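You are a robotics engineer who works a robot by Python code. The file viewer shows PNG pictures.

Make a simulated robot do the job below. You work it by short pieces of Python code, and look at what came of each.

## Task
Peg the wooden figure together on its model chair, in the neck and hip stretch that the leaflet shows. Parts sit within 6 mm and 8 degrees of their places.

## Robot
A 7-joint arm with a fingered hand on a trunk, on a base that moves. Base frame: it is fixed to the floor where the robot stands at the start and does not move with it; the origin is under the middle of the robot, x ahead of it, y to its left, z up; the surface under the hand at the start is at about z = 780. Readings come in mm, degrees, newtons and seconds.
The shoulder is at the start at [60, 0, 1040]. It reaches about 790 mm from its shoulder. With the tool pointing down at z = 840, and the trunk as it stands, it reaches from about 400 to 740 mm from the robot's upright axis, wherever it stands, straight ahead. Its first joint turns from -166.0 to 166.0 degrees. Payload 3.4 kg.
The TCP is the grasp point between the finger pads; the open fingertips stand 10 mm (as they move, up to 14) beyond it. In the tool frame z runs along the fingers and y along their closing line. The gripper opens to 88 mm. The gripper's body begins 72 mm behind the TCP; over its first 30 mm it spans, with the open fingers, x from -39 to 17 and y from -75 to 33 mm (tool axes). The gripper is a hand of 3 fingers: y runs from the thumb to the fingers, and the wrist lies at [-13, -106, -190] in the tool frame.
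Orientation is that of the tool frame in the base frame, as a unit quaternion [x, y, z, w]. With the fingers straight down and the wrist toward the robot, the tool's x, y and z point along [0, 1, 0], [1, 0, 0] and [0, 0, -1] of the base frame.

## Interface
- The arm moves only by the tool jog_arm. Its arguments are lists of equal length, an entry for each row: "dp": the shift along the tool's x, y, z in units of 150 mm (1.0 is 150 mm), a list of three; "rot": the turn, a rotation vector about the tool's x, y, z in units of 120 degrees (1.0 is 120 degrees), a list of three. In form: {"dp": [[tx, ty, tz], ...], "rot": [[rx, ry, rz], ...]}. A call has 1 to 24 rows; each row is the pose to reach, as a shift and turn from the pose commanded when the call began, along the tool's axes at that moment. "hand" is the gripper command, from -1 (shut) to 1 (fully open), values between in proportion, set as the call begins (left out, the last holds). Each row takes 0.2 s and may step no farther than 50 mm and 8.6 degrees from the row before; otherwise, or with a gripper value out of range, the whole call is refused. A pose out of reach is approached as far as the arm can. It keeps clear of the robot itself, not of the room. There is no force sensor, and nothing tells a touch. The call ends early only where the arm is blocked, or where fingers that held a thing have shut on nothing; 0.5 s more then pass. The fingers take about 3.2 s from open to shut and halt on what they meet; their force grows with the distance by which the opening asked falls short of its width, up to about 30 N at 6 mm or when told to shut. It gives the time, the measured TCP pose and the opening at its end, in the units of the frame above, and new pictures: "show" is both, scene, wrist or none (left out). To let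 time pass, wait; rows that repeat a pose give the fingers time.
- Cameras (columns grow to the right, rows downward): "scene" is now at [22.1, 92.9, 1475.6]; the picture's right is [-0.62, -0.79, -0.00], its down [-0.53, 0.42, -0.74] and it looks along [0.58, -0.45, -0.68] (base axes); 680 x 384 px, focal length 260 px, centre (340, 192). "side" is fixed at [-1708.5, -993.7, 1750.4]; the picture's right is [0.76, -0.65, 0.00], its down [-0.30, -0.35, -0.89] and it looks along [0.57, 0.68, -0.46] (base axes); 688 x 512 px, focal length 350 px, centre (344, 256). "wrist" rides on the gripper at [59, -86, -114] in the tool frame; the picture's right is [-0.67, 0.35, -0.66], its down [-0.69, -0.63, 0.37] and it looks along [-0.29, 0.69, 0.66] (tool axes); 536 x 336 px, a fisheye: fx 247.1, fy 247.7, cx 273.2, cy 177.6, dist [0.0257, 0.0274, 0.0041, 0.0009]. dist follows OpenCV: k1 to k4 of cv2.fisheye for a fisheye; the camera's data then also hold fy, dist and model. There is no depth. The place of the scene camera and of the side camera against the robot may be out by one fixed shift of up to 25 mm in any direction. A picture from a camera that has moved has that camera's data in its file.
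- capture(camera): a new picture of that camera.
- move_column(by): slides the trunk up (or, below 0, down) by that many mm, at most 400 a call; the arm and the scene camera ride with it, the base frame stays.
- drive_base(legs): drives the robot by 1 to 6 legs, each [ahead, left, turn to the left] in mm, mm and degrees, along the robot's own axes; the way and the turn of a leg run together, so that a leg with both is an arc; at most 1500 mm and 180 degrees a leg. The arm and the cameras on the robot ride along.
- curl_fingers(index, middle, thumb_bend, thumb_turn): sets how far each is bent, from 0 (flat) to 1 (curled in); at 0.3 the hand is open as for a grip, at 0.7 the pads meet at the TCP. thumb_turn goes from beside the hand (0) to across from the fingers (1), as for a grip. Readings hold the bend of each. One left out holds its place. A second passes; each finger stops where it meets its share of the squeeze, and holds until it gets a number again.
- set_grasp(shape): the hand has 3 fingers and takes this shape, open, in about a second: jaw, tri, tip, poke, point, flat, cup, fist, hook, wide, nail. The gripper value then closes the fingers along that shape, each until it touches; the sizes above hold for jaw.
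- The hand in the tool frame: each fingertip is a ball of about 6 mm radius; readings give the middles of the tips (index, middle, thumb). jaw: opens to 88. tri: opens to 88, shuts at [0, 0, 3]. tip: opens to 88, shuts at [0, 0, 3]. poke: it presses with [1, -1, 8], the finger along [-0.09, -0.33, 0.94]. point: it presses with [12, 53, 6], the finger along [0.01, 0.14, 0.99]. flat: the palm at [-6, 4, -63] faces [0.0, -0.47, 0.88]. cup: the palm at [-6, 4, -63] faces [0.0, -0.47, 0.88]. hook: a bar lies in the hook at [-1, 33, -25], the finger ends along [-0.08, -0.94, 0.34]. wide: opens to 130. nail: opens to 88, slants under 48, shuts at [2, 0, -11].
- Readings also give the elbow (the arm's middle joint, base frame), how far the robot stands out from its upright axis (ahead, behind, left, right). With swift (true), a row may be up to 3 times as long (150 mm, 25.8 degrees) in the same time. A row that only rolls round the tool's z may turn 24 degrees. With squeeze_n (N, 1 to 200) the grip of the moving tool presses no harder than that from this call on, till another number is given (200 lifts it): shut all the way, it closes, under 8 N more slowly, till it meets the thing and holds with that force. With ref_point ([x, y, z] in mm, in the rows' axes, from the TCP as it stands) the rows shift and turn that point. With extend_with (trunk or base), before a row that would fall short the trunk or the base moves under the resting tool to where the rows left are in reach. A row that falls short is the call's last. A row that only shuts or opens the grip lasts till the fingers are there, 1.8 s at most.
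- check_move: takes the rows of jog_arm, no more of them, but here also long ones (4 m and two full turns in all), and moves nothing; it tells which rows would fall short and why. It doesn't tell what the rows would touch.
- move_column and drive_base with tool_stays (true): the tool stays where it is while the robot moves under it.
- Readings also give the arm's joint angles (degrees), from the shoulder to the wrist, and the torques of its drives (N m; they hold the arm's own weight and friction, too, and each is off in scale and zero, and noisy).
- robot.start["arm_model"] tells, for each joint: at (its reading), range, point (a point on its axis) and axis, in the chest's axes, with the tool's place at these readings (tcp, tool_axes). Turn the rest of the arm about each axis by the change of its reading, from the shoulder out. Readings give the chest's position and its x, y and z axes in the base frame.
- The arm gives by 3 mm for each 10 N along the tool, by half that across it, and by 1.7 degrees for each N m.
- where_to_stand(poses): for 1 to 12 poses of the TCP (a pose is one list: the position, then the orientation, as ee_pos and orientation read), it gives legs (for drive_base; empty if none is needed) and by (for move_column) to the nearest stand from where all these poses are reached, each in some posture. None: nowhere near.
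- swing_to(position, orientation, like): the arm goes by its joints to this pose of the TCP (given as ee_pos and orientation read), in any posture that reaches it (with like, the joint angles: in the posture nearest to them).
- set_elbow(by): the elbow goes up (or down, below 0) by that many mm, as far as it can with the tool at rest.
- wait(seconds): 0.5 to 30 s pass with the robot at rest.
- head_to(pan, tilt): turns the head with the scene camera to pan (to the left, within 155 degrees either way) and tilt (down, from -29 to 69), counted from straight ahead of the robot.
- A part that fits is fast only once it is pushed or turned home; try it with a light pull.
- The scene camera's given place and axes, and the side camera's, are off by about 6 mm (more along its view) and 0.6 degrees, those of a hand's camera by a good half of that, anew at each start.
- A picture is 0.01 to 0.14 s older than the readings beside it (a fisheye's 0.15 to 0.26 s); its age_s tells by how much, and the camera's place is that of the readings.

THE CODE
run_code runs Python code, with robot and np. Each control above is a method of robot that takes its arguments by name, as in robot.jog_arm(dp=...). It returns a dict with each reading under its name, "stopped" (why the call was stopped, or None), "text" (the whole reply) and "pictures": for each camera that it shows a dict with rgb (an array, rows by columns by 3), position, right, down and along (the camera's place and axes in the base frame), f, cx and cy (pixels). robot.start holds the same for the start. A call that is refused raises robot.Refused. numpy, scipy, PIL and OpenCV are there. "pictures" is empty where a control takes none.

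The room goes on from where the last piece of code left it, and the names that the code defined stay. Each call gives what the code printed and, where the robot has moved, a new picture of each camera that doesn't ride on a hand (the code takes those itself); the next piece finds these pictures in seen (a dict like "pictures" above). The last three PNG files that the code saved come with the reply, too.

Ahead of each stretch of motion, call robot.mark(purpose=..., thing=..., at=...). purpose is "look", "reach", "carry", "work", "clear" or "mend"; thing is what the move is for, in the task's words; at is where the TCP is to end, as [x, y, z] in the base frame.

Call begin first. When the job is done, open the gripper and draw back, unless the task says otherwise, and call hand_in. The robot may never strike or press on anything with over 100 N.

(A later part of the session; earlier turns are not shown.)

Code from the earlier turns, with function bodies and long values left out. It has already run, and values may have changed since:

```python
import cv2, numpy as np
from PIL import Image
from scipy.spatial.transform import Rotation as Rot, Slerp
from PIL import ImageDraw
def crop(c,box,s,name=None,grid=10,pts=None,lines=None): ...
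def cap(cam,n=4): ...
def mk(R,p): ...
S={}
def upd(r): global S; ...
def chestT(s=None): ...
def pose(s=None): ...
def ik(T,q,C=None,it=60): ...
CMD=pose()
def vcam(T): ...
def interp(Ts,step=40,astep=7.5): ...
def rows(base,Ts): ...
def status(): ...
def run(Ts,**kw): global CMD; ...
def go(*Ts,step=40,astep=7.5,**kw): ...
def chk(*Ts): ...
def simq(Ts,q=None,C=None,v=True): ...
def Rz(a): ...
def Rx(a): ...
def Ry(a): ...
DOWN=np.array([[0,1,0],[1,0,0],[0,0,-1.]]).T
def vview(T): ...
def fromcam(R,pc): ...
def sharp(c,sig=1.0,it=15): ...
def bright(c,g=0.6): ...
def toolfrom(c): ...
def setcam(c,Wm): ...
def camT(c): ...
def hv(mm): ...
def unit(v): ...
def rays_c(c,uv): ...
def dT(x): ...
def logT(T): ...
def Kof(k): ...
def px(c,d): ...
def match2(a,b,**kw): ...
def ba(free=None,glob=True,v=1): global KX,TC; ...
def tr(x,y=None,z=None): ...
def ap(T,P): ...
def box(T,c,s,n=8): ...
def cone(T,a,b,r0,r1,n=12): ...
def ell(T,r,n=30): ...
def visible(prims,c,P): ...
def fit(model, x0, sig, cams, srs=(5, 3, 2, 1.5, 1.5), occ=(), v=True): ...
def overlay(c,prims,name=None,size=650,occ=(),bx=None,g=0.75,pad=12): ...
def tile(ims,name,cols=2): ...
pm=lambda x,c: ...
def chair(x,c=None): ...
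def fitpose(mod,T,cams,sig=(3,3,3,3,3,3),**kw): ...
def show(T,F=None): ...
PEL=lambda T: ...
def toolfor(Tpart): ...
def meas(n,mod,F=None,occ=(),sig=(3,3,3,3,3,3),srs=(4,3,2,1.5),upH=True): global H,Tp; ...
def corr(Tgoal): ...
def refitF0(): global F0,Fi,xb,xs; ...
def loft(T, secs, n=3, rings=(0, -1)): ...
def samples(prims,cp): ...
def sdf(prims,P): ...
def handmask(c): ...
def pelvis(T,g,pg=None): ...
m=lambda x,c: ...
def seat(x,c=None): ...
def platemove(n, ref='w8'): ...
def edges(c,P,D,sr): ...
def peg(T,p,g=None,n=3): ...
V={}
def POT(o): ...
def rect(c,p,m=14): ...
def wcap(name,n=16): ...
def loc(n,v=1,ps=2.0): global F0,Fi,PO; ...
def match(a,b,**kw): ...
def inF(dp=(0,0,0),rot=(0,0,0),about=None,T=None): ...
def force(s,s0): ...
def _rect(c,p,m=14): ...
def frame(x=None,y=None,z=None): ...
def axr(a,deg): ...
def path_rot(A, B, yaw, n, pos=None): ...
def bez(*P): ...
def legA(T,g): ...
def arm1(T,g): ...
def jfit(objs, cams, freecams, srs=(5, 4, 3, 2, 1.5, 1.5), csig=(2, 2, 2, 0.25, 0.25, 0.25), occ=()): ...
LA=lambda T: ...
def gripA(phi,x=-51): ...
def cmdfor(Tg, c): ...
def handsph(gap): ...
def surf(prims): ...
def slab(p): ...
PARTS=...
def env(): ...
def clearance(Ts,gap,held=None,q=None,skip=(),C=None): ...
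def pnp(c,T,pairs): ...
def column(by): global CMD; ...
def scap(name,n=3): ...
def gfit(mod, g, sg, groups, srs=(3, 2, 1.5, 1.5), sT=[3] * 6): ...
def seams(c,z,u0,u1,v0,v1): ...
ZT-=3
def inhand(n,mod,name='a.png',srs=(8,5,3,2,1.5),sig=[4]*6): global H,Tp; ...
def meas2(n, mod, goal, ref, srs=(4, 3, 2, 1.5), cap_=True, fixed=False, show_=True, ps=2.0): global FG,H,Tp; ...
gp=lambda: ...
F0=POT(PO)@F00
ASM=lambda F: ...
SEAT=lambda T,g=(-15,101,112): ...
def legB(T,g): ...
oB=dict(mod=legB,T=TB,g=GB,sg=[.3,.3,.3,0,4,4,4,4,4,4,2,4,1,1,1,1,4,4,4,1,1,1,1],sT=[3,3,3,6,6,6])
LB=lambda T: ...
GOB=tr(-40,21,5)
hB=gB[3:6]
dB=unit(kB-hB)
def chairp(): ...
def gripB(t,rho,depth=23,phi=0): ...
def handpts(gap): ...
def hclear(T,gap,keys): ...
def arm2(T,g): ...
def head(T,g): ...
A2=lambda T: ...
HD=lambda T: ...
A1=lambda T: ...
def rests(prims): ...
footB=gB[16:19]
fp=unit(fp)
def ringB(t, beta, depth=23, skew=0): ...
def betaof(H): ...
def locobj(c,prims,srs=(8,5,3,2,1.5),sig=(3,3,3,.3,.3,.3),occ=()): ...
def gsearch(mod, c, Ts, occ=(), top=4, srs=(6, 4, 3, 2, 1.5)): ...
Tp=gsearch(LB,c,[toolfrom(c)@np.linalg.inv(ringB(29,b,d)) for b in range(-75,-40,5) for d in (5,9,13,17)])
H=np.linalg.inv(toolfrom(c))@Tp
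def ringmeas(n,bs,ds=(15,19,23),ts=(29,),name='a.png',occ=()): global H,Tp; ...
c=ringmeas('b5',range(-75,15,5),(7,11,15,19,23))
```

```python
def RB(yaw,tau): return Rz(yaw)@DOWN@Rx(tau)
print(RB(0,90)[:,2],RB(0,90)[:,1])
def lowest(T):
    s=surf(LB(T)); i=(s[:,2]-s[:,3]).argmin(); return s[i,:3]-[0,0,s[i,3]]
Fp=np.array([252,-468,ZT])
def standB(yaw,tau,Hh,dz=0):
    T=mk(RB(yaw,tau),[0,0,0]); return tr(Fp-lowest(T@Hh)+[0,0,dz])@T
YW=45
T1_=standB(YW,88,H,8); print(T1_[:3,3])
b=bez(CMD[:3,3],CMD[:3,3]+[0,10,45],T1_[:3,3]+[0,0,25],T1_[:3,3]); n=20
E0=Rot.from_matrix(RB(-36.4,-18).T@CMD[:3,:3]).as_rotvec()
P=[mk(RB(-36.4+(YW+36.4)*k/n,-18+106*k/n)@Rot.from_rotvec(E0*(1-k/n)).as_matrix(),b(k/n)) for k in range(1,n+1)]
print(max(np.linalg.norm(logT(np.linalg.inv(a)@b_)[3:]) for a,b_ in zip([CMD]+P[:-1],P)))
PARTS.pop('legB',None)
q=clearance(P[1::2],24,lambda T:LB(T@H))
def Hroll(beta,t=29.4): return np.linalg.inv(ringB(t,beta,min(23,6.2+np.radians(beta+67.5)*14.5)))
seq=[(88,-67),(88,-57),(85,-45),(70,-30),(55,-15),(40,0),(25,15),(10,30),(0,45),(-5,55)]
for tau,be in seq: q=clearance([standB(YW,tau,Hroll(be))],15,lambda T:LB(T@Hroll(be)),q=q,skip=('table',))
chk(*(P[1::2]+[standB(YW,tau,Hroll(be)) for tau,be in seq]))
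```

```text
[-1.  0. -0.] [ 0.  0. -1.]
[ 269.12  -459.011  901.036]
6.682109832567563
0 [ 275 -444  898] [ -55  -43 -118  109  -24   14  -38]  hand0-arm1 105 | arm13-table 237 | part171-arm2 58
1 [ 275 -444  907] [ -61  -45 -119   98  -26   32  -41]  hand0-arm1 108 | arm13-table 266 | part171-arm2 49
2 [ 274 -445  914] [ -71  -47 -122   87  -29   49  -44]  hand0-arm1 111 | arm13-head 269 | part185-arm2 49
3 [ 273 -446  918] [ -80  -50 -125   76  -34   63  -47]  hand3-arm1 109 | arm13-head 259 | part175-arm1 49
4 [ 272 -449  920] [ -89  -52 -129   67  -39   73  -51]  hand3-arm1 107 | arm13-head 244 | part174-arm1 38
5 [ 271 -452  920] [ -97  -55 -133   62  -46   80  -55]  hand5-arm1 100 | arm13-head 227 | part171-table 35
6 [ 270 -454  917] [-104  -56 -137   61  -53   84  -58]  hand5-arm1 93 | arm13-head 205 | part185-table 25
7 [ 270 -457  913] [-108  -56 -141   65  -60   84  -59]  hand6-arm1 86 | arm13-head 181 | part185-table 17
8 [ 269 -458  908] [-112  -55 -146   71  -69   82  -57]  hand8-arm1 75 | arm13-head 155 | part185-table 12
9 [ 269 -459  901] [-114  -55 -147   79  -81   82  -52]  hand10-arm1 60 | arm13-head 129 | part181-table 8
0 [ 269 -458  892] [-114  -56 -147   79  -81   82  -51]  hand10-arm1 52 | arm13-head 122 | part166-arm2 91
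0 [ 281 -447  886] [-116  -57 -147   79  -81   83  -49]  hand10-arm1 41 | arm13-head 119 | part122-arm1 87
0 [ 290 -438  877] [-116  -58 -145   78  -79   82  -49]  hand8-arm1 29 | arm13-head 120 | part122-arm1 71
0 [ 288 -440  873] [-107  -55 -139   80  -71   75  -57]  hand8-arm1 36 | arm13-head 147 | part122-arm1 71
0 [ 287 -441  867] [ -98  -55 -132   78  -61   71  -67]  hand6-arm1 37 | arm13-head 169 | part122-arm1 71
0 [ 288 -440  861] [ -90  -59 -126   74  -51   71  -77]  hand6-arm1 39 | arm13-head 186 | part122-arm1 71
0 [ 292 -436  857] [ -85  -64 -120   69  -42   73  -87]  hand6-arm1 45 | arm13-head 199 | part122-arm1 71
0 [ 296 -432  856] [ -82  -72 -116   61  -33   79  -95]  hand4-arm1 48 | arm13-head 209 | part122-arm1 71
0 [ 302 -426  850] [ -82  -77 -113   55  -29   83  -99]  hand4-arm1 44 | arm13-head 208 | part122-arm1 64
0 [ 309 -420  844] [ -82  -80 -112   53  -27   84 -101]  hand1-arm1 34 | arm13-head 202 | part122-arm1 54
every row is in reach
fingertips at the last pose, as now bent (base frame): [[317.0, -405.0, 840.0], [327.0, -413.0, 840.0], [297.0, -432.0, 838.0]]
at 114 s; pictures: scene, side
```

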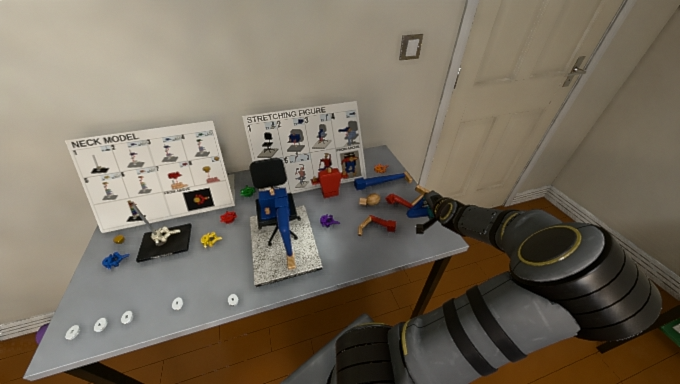

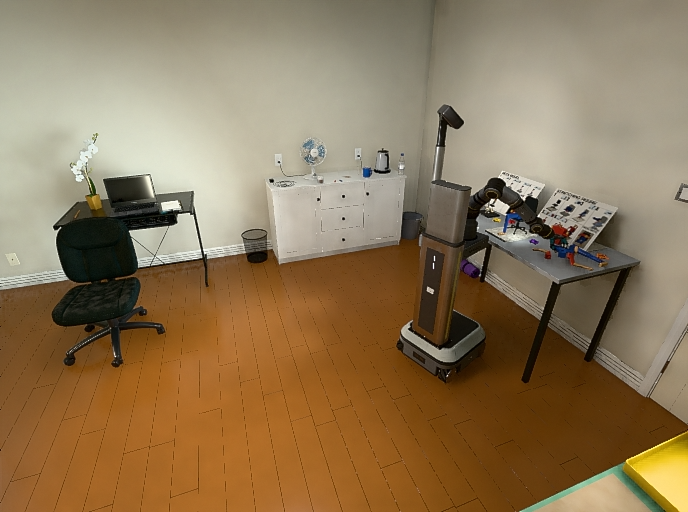

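```python
import inspect,time
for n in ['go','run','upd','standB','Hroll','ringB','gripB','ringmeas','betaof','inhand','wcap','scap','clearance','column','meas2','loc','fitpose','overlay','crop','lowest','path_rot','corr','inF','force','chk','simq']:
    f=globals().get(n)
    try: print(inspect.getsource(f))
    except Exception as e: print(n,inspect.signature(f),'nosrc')
```

```text
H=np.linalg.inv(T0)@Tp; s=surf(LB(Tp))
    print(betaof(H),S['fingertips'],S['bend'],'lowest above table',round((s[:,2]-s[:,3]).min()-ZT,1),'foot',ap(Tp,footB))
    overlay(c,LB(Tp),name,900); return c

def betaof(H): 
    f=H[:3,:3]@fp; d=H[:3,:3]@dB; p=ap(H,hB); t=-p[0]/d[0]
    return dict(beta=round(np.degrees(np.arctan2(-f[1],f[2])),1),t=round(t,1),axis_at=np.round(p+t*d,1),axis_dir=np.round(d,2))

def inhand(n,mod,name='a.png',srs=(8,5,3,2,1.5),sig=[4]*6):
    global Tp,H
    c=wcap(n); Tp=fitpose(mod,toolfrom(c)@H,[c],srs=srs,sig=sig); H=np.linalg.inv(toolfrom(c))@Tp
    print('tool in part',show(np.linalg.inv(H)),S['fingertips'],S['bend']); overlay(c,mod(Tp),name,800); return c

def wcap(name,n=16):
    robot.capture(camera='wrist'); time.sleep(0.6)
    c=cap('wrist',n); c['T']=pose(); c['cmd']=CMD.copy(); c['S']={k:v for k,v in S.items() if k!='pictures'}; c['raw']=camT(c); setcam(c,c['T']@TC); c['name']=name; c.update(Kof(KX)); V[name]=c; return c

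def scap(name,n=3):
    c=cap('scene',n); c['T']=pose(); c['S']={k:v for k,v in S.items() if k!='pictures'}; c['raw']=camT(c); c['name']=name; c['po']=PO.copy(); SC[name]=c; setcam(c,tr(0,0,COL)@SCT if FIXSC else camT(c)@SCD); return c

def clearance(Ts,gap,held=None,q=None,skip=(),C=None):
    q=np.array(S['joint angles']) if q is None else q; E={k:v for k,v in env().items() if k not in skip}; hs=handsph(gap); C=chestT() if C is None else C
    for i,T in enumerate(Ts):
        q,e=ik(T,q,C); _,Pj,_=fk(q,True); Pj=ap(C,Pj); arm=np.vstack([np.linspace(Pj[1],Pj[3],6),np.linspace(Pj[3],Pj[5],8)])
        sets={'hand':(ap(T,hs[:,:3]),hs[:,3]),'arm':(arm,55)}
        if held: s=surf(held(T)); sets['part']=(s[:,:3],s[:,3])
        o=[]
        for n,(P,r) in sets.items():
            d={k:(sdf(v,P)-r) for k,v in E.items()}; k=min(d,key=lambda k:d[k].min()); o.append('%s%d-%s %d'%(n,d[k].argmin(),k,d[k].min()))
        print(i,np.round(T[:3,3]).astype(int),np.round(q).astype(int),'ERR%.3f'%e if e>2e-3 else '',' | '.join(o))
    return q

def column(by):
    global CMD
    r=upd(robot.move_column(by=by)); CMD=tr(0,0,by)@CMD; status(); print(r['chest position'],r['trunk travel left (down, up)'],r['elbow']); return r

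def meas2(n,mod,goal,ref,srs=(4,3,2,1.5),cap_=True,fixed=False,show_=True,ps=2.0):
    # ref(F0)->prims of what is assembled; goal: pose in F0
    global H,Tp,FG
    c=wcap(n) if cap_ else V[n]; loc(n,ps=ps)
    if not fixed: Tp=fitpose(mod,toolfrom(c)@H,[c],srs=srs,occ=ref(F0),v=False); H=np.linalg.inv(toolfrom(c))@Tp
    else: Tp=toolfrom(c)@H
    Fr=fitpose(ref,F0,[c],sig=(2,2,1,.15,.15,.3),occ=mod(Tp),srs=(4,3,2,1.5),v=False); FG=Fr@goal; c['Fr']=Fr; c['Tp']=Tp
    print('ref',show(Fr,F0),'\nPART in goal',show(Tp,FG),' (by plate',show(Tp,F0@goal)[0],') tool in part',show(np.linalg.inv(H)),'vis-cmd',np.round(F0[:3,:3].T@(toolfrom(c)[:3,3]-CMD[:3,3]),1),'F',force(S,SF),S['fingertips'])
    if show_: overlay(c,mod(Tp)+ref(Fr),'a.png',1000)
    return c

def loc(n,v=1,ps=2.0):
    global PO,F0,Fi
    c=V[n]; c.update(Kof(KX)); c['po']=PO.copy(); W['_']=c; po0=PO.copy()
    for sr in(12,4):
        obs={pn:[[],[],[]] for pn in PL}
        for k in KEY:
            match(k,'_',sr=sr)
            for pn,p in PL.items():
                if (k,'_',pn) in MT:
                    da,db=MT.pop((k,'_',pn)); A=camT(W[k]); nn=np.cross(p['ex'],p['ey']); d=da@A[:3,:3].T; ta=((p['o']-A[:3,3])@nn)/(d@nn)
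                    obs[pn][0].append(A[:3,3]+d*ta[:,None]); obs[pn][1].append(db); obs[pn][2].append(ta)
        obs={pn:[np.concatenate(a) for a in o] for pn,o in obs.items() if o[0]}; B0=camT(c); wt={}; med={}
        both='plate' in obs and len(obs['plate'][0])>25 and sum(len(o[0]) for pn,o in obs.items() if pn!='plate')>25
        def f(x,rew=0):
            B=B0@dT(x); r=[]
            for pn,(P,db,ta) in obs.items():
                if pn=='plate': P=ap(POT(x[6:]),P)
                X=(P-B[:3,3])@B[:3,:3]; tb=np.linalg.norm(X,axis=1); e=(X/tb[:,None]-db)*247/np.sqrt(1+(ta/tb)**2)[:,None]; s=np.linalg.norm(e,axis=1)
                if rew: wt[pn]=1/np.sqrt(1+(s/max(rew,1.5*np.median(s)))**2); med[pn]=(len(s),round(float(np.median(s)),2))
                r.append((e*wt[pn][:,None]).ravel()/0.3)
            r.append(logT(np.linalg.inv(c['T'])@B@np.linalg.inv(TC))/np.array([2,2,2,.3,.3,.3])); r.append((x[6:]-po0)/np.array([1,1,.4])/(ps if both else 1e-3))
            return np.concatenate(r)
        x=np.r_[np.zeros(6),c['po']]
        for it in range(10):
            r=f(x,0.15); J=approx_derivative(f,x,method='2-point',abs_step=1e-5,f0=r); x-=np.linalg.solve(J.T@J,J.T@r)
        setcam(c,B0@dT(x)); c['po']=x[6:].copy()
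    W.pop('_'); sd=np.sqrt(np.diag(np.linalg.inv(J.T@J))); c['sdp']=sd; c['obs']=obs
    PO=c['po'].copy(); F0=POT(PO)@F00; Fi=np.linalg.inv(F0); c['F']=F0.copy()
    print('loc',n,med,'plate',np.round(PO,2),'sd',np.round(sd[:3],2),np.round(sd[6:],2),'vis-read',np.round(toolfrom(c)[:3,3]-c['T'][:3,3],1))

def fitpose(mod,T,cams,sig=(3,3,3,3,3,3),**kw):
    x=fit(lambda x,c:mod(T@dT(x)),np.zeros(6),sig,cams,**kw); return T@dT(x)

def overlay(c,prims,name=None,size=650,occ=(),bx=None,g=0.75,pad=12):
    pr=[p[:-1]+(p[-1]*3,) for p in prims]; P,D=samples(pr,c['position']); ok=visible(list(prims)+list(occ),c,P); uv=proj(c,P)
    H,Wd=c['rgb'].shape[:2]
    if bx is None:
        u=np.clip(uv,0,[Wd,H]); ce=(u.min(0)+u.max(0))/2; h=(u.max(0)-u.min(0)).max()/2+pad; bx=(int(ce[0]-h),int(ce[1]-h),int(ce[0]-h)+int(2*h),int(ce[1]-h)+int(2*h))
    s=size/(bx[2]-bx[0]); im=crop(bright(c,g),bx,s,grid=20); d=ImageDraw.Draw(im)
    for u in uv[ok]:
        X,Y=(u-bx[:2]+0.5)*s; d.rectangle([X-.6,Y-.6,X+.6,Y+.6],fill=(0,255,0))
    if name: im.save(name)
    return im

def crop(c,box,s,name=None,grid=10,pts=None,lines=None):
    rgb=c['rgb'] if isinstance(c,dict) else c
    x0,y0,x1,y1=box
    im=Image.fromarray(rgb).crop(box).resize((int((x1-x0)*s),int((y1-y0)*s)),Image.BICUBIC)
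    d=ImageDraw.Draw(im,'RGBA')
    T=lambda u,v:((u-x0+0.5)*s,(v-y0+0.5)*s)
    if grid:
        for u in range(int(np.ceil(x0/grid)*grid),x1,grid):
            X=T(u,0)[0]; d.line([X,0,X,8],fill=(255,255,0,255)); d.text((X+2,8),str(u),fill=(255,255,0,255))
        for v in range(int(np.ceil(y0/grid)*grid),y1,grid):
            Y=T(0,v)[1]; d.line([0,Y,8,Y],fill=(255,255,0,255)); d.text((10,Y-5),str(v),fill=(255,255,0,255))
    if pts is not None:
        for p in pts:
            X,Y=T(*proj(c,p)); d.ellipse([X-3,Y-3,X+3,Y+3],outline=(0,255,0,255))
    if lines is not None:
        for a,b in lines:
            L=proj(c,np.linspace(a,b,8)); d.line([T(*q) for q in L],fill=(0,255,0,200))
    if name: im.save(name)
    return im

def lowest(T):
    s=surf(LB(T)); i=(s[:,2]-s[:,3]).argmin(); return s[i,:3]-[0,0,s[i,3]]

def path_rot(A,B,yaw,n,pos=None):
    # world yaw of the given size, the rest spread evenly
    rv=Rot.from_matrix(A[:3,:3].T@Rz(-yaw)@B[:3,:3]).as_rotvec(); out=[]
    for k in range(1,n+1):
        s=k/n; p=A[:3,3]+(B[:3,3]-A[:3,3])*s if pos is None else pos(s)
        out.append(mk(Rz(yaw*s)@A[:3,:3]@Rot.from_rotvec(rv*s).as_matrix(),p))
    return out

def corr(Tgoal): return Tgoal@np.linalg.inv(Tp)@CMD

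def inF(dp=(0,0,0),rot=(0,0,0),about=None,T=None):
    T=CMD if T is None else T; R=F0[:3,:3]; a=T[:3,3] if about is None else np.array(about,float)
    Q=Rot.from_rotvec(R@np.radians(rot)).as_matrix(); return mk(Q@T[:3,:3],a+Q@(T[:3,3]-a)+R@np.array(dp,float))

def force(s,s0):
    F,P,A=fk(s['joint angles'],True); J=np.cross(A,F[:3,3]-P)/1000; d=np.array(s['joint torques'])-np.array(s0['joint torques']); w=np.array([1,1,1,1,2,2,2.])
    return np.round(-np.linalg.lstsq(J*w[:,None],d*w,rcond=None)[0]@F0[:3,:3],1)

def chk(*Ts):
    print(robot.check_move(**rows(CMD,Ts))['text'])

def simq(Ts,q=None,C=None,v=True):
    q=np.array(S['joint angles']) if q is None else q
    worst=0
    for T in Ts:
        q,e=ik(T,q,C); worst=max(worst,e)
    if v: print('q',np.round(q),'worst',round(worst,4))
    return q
at 114 s; pictures: none, as the robot has not moved
```

```python
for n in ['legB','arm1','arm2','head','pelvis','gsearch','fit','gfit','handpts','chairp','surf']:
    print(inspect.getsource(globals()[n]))
print(oB['g'],hB,dB,fp,footB,Fp,YW)
c=scap('z1'); Image.fromarray(bright(c,0.8)).resize((1360,768),Image.BICUBIC).save('b.png')
c=wcap('z1'); Tp=toolfrom(c)@H; overlay(c,LB(Tp),'a.png',900)
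sd=cap('side',3); Image.fromarray(sd['rgb']).save('c.png')
```

```text
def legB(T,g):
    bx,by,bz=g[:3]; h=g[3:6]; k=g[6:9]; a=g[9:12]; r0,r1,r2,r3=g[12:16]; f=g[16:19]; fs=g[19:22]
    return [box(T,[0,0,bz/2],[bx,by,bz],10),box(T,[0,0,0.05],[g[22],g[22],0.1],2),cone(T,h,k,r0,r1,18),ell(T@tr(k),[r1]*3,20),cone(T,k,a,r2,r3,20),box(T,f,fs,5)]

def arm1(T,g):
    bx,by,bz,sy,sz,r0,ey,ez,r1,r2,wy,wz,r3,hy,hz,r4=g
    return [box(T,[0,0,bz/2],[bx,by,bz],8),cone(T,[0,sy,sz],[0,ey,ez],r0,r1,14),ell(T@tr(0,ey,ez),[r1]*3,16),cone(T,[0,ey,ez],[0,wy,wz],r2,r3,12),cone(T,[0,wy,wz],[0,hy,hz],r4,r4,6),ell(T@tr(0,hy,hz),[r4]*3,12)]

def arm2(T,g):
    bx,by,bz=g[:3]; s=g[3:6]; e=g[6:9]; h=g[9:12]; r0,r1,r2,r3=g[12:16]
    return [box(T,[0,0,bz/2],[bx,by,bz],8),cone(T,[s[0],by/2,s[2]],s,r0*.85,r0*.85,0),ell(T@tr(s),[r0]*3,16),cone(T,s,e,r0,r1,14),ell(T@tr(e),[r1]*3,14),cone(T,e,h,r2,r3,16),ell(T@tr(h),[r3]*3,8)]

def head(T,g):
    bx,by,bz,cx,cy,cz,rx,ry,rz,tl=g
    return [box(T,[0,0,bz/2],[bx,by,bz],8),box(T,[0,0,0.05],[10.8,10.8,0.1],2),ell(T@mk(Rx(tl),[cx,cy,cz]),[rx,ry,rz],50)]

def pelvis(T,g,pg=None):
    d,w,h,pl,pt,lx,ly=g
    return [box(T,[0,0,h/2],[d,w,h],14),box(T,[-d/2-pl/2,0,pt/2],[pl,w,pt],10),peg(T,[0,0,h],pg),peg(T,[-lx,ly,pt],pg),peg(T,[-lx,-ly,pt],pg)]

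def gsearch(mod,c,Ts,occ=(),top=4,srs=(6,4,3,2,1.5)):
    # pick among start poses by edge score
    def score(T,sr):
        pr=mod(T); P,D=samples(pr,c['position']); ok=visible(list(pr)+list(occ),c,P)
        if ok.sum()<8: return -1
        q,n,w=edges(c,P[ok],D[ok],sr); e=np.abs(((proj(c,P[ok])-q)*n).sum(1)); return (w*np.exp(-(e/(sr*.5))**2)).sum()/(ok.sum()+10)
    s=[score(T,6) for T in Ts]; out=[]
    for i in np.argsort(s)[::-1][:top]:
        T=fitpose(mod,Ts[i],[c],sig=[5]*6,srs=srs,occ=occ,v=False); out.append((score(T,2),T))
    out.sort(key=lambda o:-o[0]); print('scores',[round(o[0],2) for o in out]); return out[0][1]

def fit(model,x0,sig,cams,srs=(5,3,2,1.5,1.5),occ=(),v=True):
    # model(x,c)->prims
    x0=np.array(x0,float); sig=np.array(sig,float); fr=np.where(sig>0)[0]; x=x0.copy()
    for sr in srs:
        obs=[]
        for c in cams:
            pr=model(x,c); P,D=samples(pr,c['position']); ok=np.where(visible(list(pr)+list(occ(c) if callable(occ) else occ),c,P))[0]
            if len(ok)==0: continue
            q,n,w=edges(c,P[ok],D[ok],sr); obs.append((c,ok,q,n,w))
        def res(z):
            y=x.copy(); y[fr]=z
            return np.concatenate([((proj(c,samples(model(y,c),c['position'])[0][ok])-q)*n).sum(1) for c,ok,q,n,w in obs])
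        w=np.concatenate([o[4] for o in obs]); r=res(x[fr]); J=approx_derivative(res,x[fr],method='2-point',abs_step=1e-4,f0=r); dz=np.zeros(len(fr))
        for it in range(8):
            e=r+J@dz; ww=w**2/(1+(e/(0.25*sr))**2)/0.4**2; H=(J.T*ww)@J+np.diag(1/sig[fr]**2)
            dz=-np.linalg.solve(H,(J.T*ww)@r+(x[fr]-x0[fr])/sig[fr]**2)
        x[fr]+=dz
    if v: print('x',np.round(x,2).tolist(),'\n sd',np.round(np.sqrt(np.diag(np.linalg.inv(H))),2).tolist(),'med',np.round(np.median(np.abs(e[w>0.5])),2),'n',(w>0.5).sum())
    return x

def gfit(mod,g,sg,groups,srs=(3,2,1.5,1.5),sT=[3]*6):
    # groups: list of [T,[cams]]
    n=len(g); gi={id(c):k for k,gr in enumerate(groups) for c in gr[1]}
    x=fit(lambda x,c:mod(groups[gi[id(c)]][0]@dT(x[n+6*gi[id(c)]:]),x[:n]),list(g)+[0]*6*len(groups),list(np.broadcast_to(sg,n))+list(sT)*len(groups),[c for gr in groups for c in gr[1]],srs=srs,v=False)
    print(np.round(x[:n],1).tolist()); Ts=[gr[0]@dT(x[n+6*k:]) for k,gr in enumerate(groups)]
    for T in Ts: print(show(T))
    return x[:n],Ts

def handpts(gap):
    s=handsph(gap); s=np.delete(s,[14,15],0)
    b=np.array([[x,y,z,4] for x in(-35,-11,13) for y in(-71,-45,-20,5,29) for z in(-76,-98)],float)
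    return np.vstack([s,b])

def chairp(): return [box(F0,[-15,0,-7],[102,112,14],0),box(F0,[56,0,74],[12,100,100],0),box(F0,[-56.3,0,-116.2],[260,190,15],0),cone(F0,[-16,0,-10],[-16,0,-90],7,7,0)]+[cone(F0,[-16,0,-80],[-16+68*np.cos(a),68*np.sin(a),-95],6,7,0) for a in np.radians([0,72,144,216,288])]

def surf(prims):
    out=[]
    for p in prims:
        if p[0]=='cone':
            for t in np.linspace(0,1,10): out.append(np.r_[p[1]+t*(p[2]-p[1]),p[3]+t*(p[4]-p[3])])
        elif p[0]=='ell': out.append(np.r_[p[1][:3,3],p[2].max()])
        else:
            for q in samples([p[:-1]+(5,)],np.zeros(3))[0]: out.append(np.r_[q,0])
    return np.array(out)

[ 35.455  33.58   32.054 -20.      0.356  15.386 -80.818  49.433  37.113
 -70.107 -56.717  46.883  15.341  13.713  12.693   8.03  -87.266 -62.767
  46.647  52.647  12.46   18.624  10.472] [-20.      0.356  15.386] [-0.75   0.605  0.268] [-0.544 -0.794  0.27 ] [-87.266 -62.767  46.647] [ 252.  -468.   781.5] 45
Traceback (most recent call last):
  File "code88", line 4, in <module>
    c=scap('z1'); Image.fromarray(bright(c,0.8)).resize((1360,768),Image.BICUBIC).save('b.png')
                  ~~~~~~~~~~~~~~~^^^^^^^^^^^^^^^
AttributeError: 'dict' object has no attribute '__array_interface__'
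at 114 s; pictures: none, as the robot has not moved
```

```python
Image.fromarray(bright(c,0.8)['rgb']).resize((1360,768),Image.BICUBIC).save('b.png')
c=wcap('z1'); Tp=toolfrom(c)@H; overlay(c,LB(Tp),'a.png',900)
sd=cap('side',3); Image.fromarray(sd['rgb']).save('c.png')
print(betaof(H))
```

```text
{'beta': np.float64(-67.5), 't': np.float64(29.4), 'axis_at': array([ 0. ,  0.6, -6.2]), 'axis_dir': array([ 1.  , -0.01,  0.02])}
at 114 s; pictures: b.png, a.png, c.png
```

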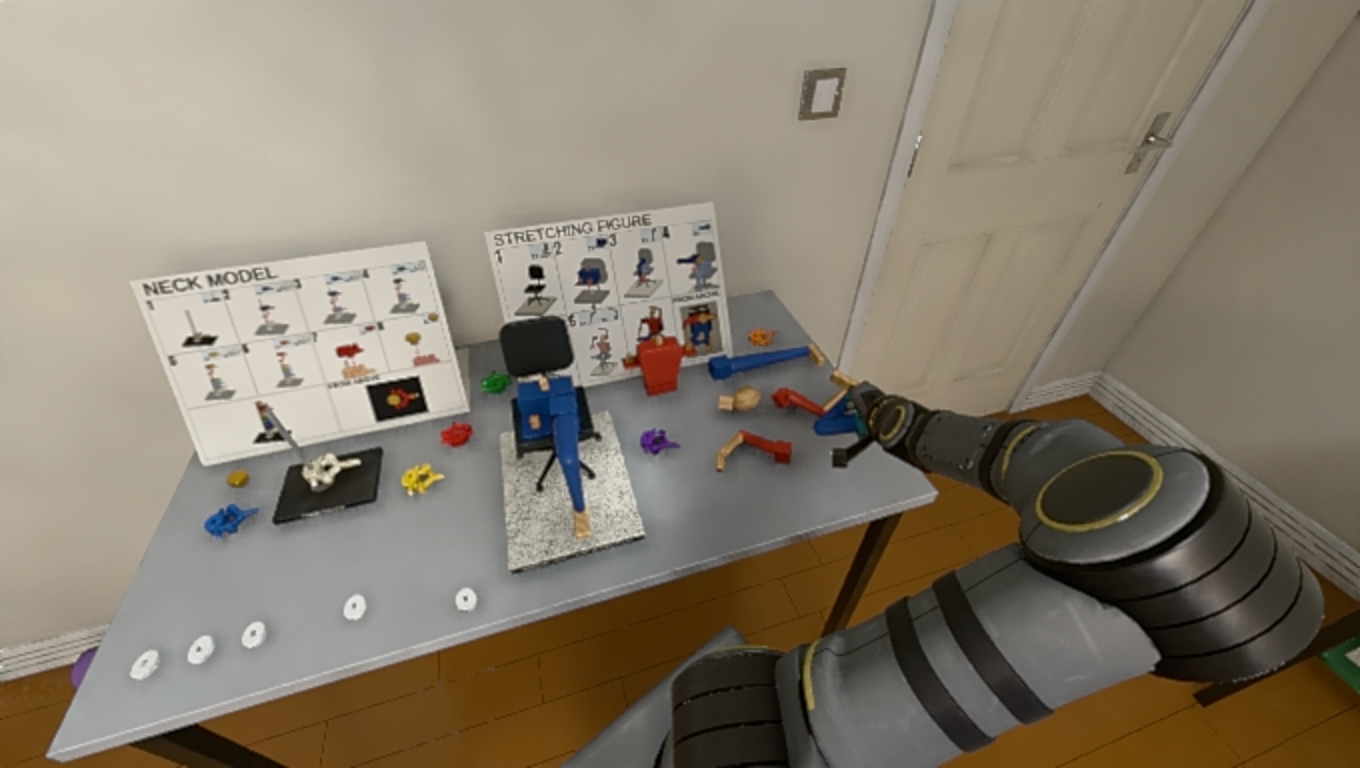

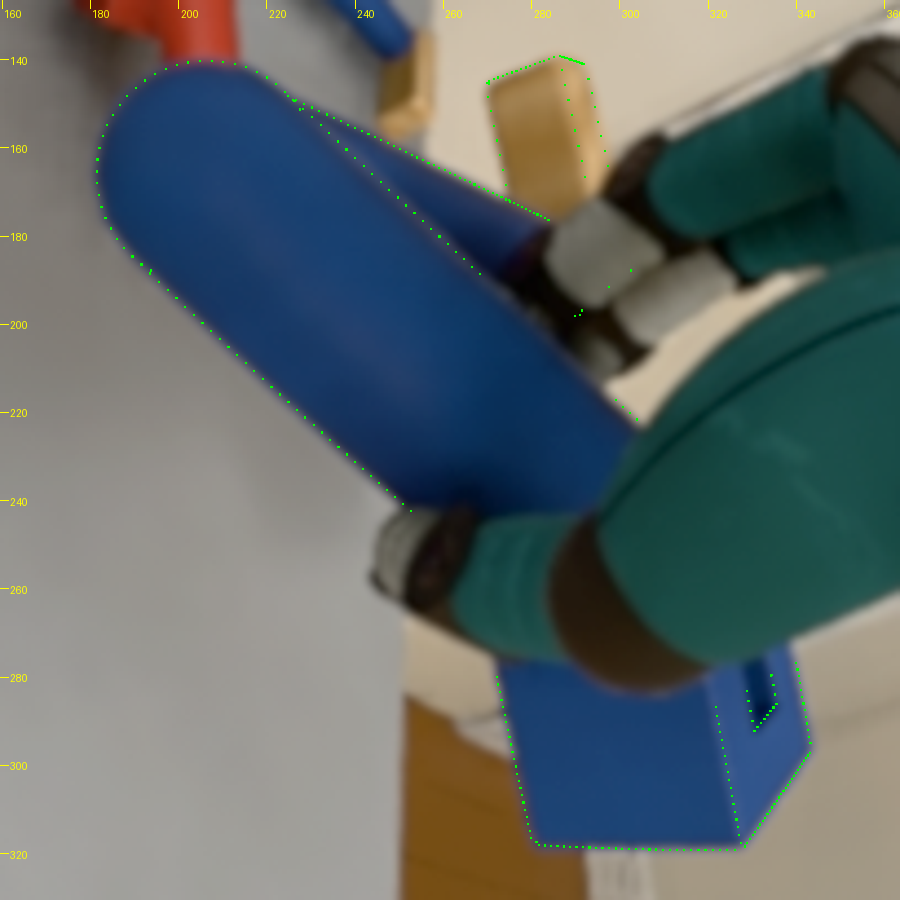

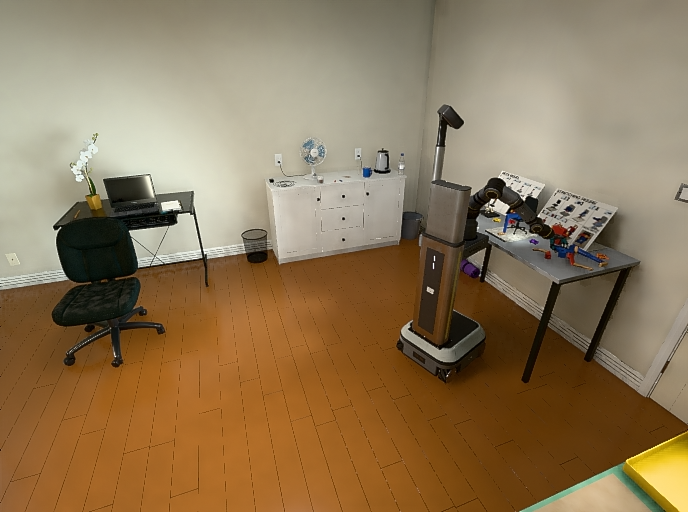

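```python
def spheres(prims,dense=1):
    out=[]
    for p in prims:
        if p[0]=='cone':
            for t in np.linspace(0,1,24): out.append(np.r_[p[1]+t*(p[2]-p[1]),p[3]+t*(p[4]-p[3])])
        elif p[0]=='ell': out.append(np.r_[p[1][:3,3],p[2].mean()])
        else:
            for q in samples([p[:-1]+(25,)],np.zeros(3))[0]: out.append(np.r_[q,0.8])
    return np.array(out)
def draw3(sets,ctr,views,size=420,span=330,zt=None):
    ims=[]
    for r,u in views:
        r=np.array(r,float); r/=np.linalg.norm(r); u=np.array(u,float); u-=r*(u@r); u/=np.linalg.norm(u); w=np.cross(r,u); s=size/span
        im=Image.new('RGB',(size,size),(255,255,255)); d=ImageDraw.Draw(im); L=[]
        for Sx,col in sets:
            for q in Sx: L.append(((q[:3]-ctr)@w,size/2+s*((q[:3]-ctr)@r),size/2-s*((q[:3]-ctr)@u),q[3]*s,col))
        if zt is not None and abs(u[2])>0.99: y=size/2-s*(zt-ctr[2]); d.line([0,y,size,y],fill=(0,0,0))
        for z,x,y,R,col in sorted(L,key=lambda a:a[0]): d.ellipse([x-R,y-R,x+R,y+R],fill=col,outline=tuple(int(k*.6) for k in col))
        d.rectangle([0,0,size-1,size-1],outline=(0,0,0)); ims.append(im)
    return ims
def hset(T,gap,n=None):
    hs=handsph(gap); A=np.c_[ap(T,hs[:,:3]),hs[:,3]]
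    return [(A[[0,1,3,4,5,6,7,8,9,10]],(40,170,150)),(A[[2,11,12,13]],(230,160,40)),(A[14:n],(170,170,170))]
def grid(ims,nc,name):
    w,h=ims[0].size; nr=(len(ims)+nc-1)//nc; G=Image.new('RGB',(w*nc,h*nr),(255,255,255))
    for i,m in enumerate(ims): G.paste(m,((i%nc)*w,(i//nc)*h))
    G.save(name)
seq=[(88,-67),(88,-57),(85,-45),(70,-30),(55,-15),(40,0),(25,15),(10,30),(0,45),(-5,55)]
ims=[]
for tau,b in seq:
    Hh=Hroll(b); T=standB(YW,tau,Hh); ax=T[:3,0]
    ims+=draw3(hset(T,23)+[(spheres(LB(T@Hh)),(60,90,220))],Fp+[0,0,100],[(np.cross([0,0,1],ax),[0,0,1])],size=330,span=400,zt=ZT)
    print(tau,b,np.round(T[:3,3]),'low',np.round(lowest(T@Hh)))
Hh=np.linalg.inv(ringB(33,52,23,-12)); T=F0@GOB@np.linalg.inv(Hh)
sets=hset(T,10)+[(spheres(LB(T@Hh)),(60,90,220)),(spheres(ASM(F0)),(120,140,250)),(spheres(chairp()[:2]),(0,0,0))]
U,Vv=F0[:3,0],F0[:3,1]
grid(ims,5,'a.png')
grid(draw3(sets,ap(F0,[-50,0,30]),[(U,[0,0,1]),(-Vv,[0,0,1]),(-Vv,U),(-U,[0,0,1])],size=500,span=350),2,'b.png')
clearance(P[::2]+[P[-1]],23,lambda T:LB(T@H))
print(PARTS.keys())
```

```text
88 -67 [ 269. -458.  892.] low [ 252. -468.  782.]
88 -57 [ 281. -447.  886.] low [ 252. -468.  782.]
85 -45 [ 290. -438.  877.] low [ 252. -468.  781.]
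70 -30 [ 288. -440.  873.] low [ 252. -468.  781.]
55 -15 [ 287. -441.  867.] low [ 252. -468.  781.]
40 0 [ 288. -440.  861.] low [ 252. -468.  781.]
25 15 [ 292. -436.  857.] low [ 252. -468.  781.]
10 30 [ 296. -432.  856.] low [ 252. -468.  781.]
0 45 [ 302. -426.  850.] low [ 252. -468.  782.]
-5 55 [ 309. -420.  844.] low [ 252. -468.  782.]
0 [ 275 -445  893] [ -54  -42 -119  114  -23    3  -37]  hand2-table 98 | arm13-table 221 | part174-arm2 64
1 [ 275 -444  903] [ -58  -44 -118  103  -25   23  -39]  hand0-arm1 106 | arm13-table 252 | part171-arm2 53
2 [ 274 -444  911] [ -66  -46 -120   92  -27   41  -42]  hand0-arm1 110 | arm13-head 273 | part171-arm2 48
3 [ 273 -445  916] [ -75  -48 -124   81  -31   56  -46]  hand3-arm1 111 | arm13-head 264 | part185-arm2 52
4 [ 273 -448  919] [ -85  -51 -127   71  -36   68  -49]  hand3-arm1 108 | arm13-head 252 | part175-arm1 42
5 [ 272 -450  920] [ -94  -54 -131   64  -42   77  -53]  hand5-arm1 104 | arm13-head 236 | part185-arm1 39
6 [ 271 -453  919] [-101  -55 -135   61  -49   83  -57]  hand5-arm1 97 | arm13-head 217 | part171-table 30
7 [ 270 -456  916] [-106  -56 -139   63  -57   84  -59]  hand6-arm1 90 | arm13-head 194 | part185-table 21
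8 [ 269 -458  911] [-110  -55 -143   68  -64   83  -58]  hand8-arm1 82 | arm13-head 168 | part185-table 14
9 [ 269 -459  905] [-114  -55 -147   75  -74   82  -55]  hand10-arm1 69 | arm13-head 141 | part185-table 10
10 [ 269 -459  901] [-114  -55 -147   79  -81   82  -52]  hand10-arm1 60 | arm13-head 129 | part181-table 8
dict_keys(['pelvis', 'torso', 'base', 'legA', 'arm1', 'arm2', 'head', 'spare'])
at 114 s; pictures: a.png, b.png
```

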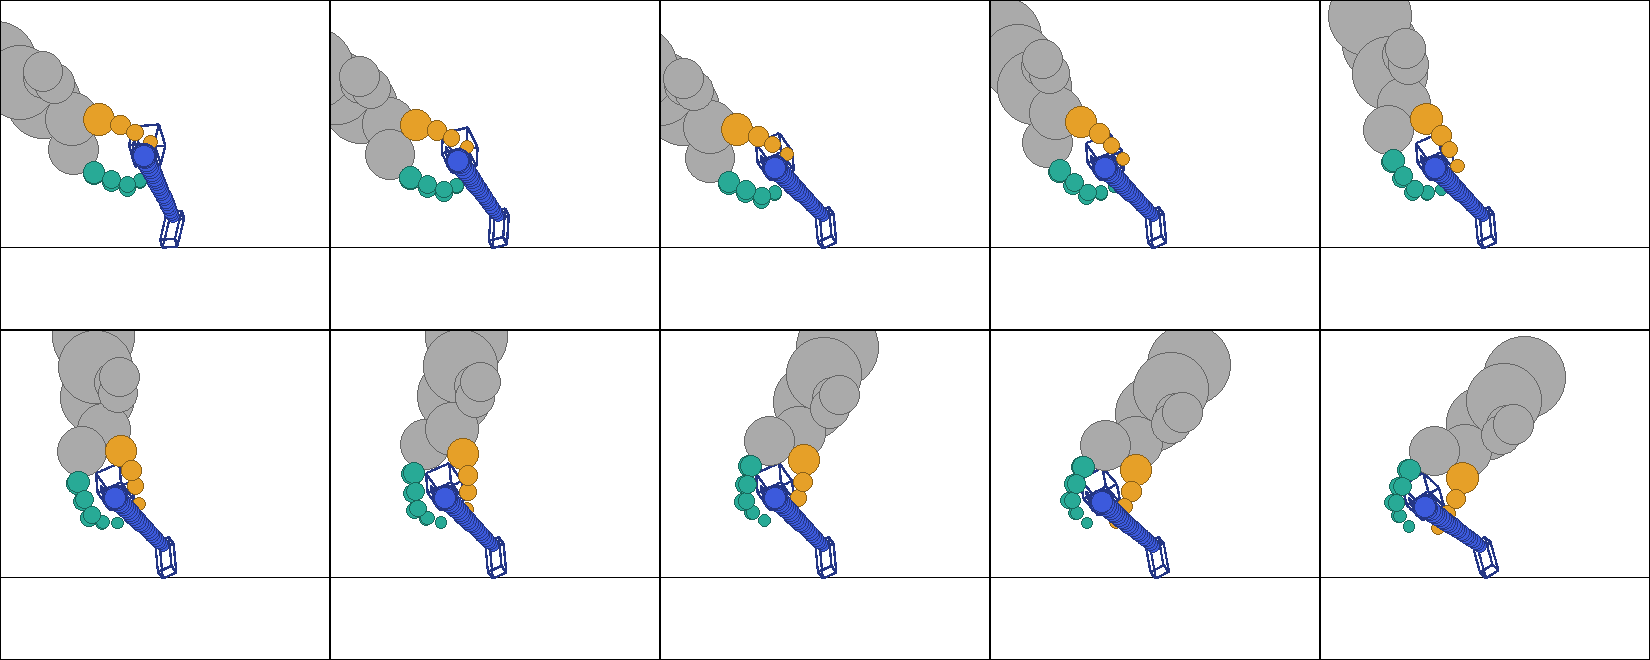

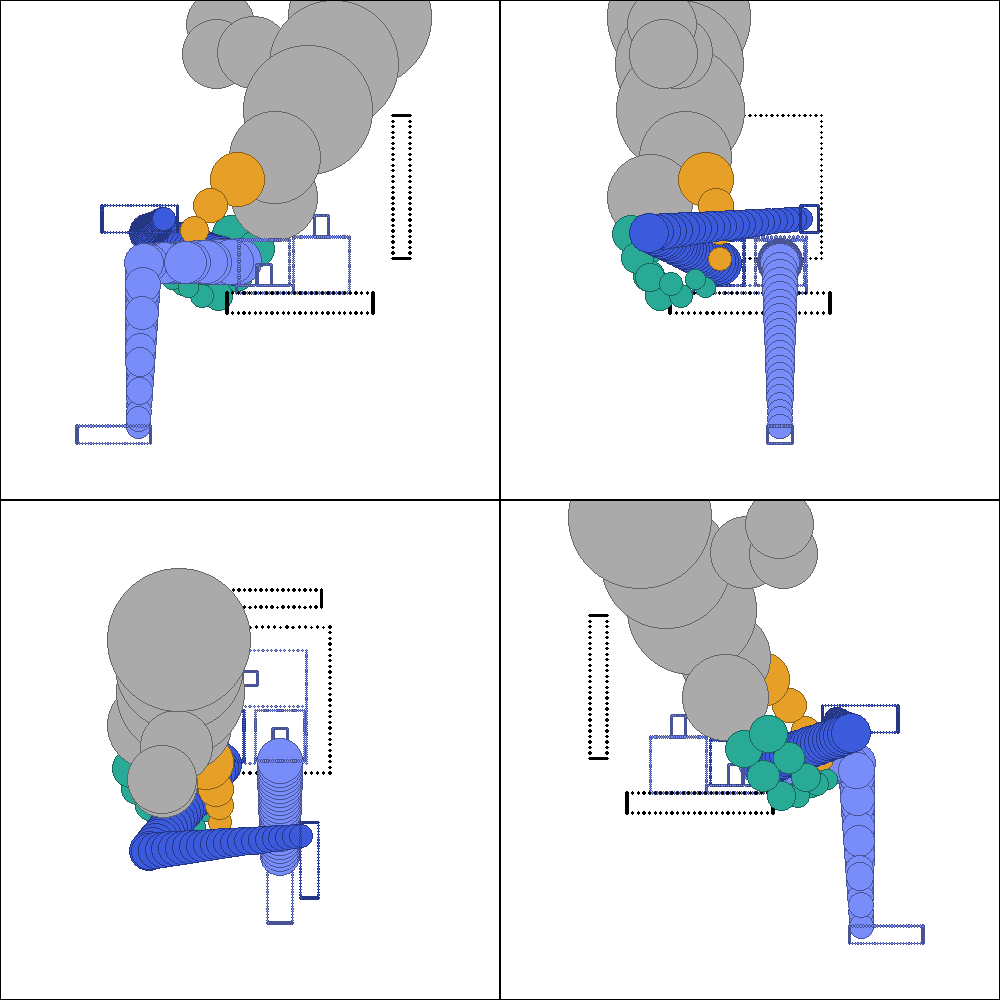

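```python
robot.mark(purpose='carry',thing='crossed leg',at=P[-1][:3,3].round().tolist())
r=run(P,squeeze_n=10)
c=ringmeas('rb1',[-67],ds=(6,))
print(force(S,S)); S_rb=dict(S)
```

```text
t 118.4 pos [269.4, -458.8, 899.5] gap 24.4 err(world) [ 0.3  0.2 -1.5] roterr(world) [0.28 0.01 0.08] q [-104.7, -62.7, -130.2, 78.5, -93.5, 91.3, -51.6] stopped None
scores [np.float64(0.68), np.float64(0.68), np.float64(0.68)]
{'beta': np.float64(-69.4), 't': np.float64(28.6), 'axis_at': array([ 0. ,  0.5, -7.4]), 'axis_dir': array([1.  , 0.01, 0.01])} [[5.1, 16.5, 3.0], [-9.6, 17.6, 2.8], [0.3, -17.4, 1.9]] [0.6, 0.59, 0.59, 1.0] lowest above table 5.7 foot [ 259.762 -481.077  809.034]
[0. 0. 0.]
at 118 s; pictures: scene, side, a.png
```

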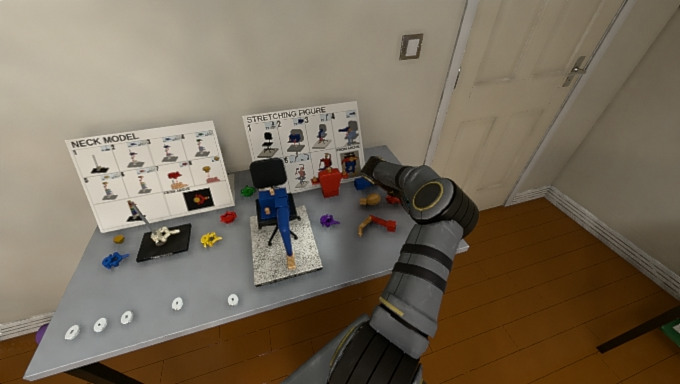

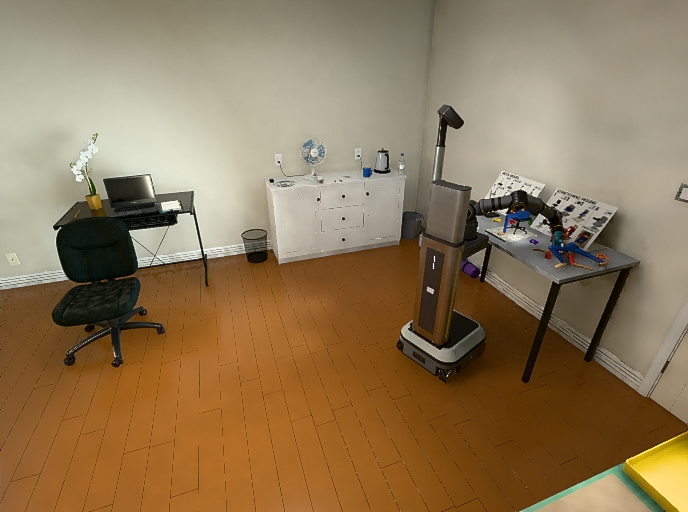

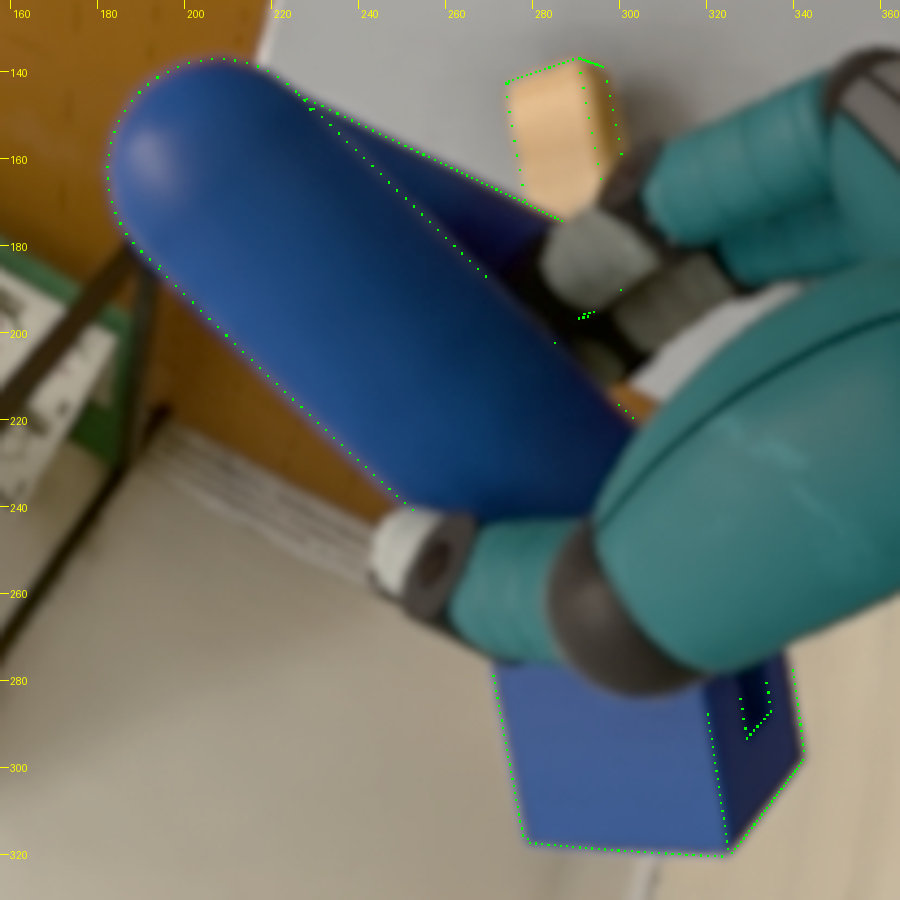

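```python
Ts=[standB(YW,88,H)]+[standB(YW,tau,Hroll(b)) for tau,b in [(88,-62),(88,-57),(87,-51),(85,-45),(78,-38)]]
robot.mark(purpose='work',thing='crossed leg (turn it upright in the fingers)',at=Ts[-1][:3,3].round().tolist())
r=go(*Ts,step=8,squeeze_n=8)
c=ringmeas('rb2',[-60,-50,-40,-30],ds=(6,10,14,18))
print(force(S,S_rb))
```

```text
t 121.0 pos [289.7, -439.1, 872.5] gap 10.3 err(world) [ 0.7 -0.3 -2.8] roterr(world) [ 0.09  0.11 -0.06] q [-103.2, -64.6, -125.9, 78.7, -89.0, 88.3, -51.3] stopped None
scores [np.float64(0.23), np.float64(0.21), np.float64(0.19), np.float64(0.14)]
{'beta': np.float64(-36.6), 't': np.float64(26.9), 'axis_at': array([ 0. , -2.7, -8.5]), 'axis_dir': array([0.99, 0.1 , 0.07])} [[3.9, 5.9, 1.8], [-9.3, 10.2, 2.2], [0.9, -3.6, 0.1]] [0.71, 0.67, 0.65, 1.0] lowest above table -0.0 foot [ 263.405 -489.829  806.688]
[-0.3  0.2  0.2]
at 121 s; pictures: scene, side, a.png
```

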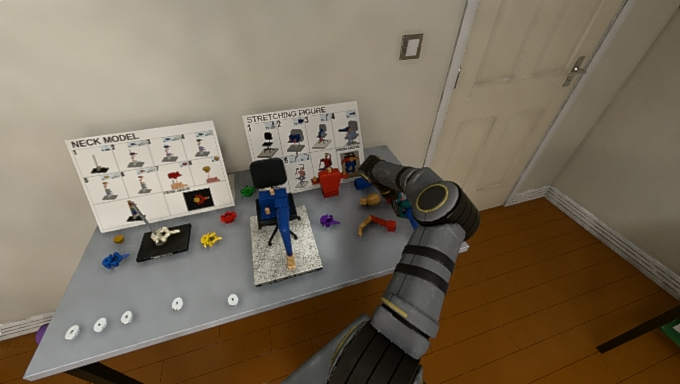

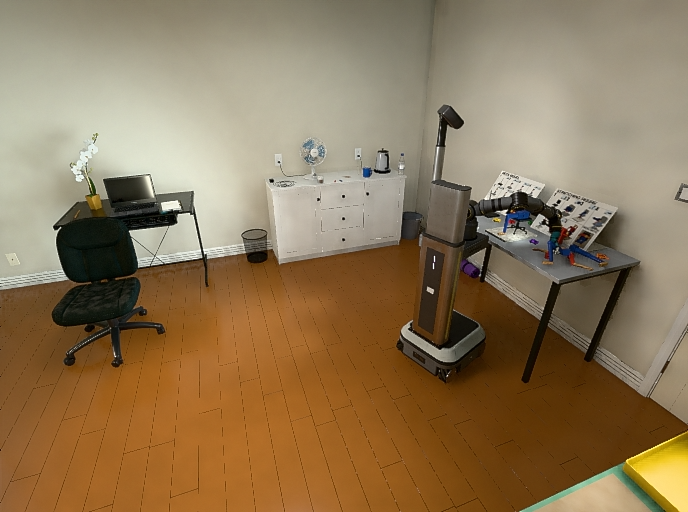

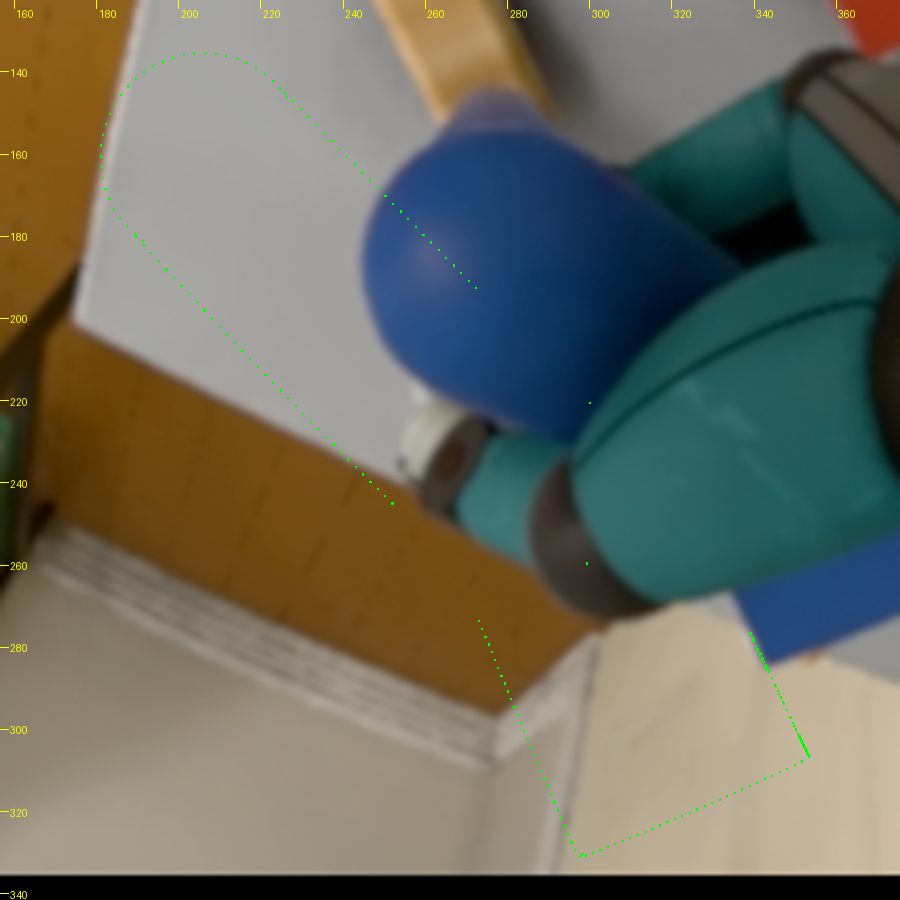

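```python
c=V['rb2']; crop(bright(c,0.75),(160,60,480,336),4,'a.png',grid=20)
```

```text
at 121 s; pictures: a.png
```

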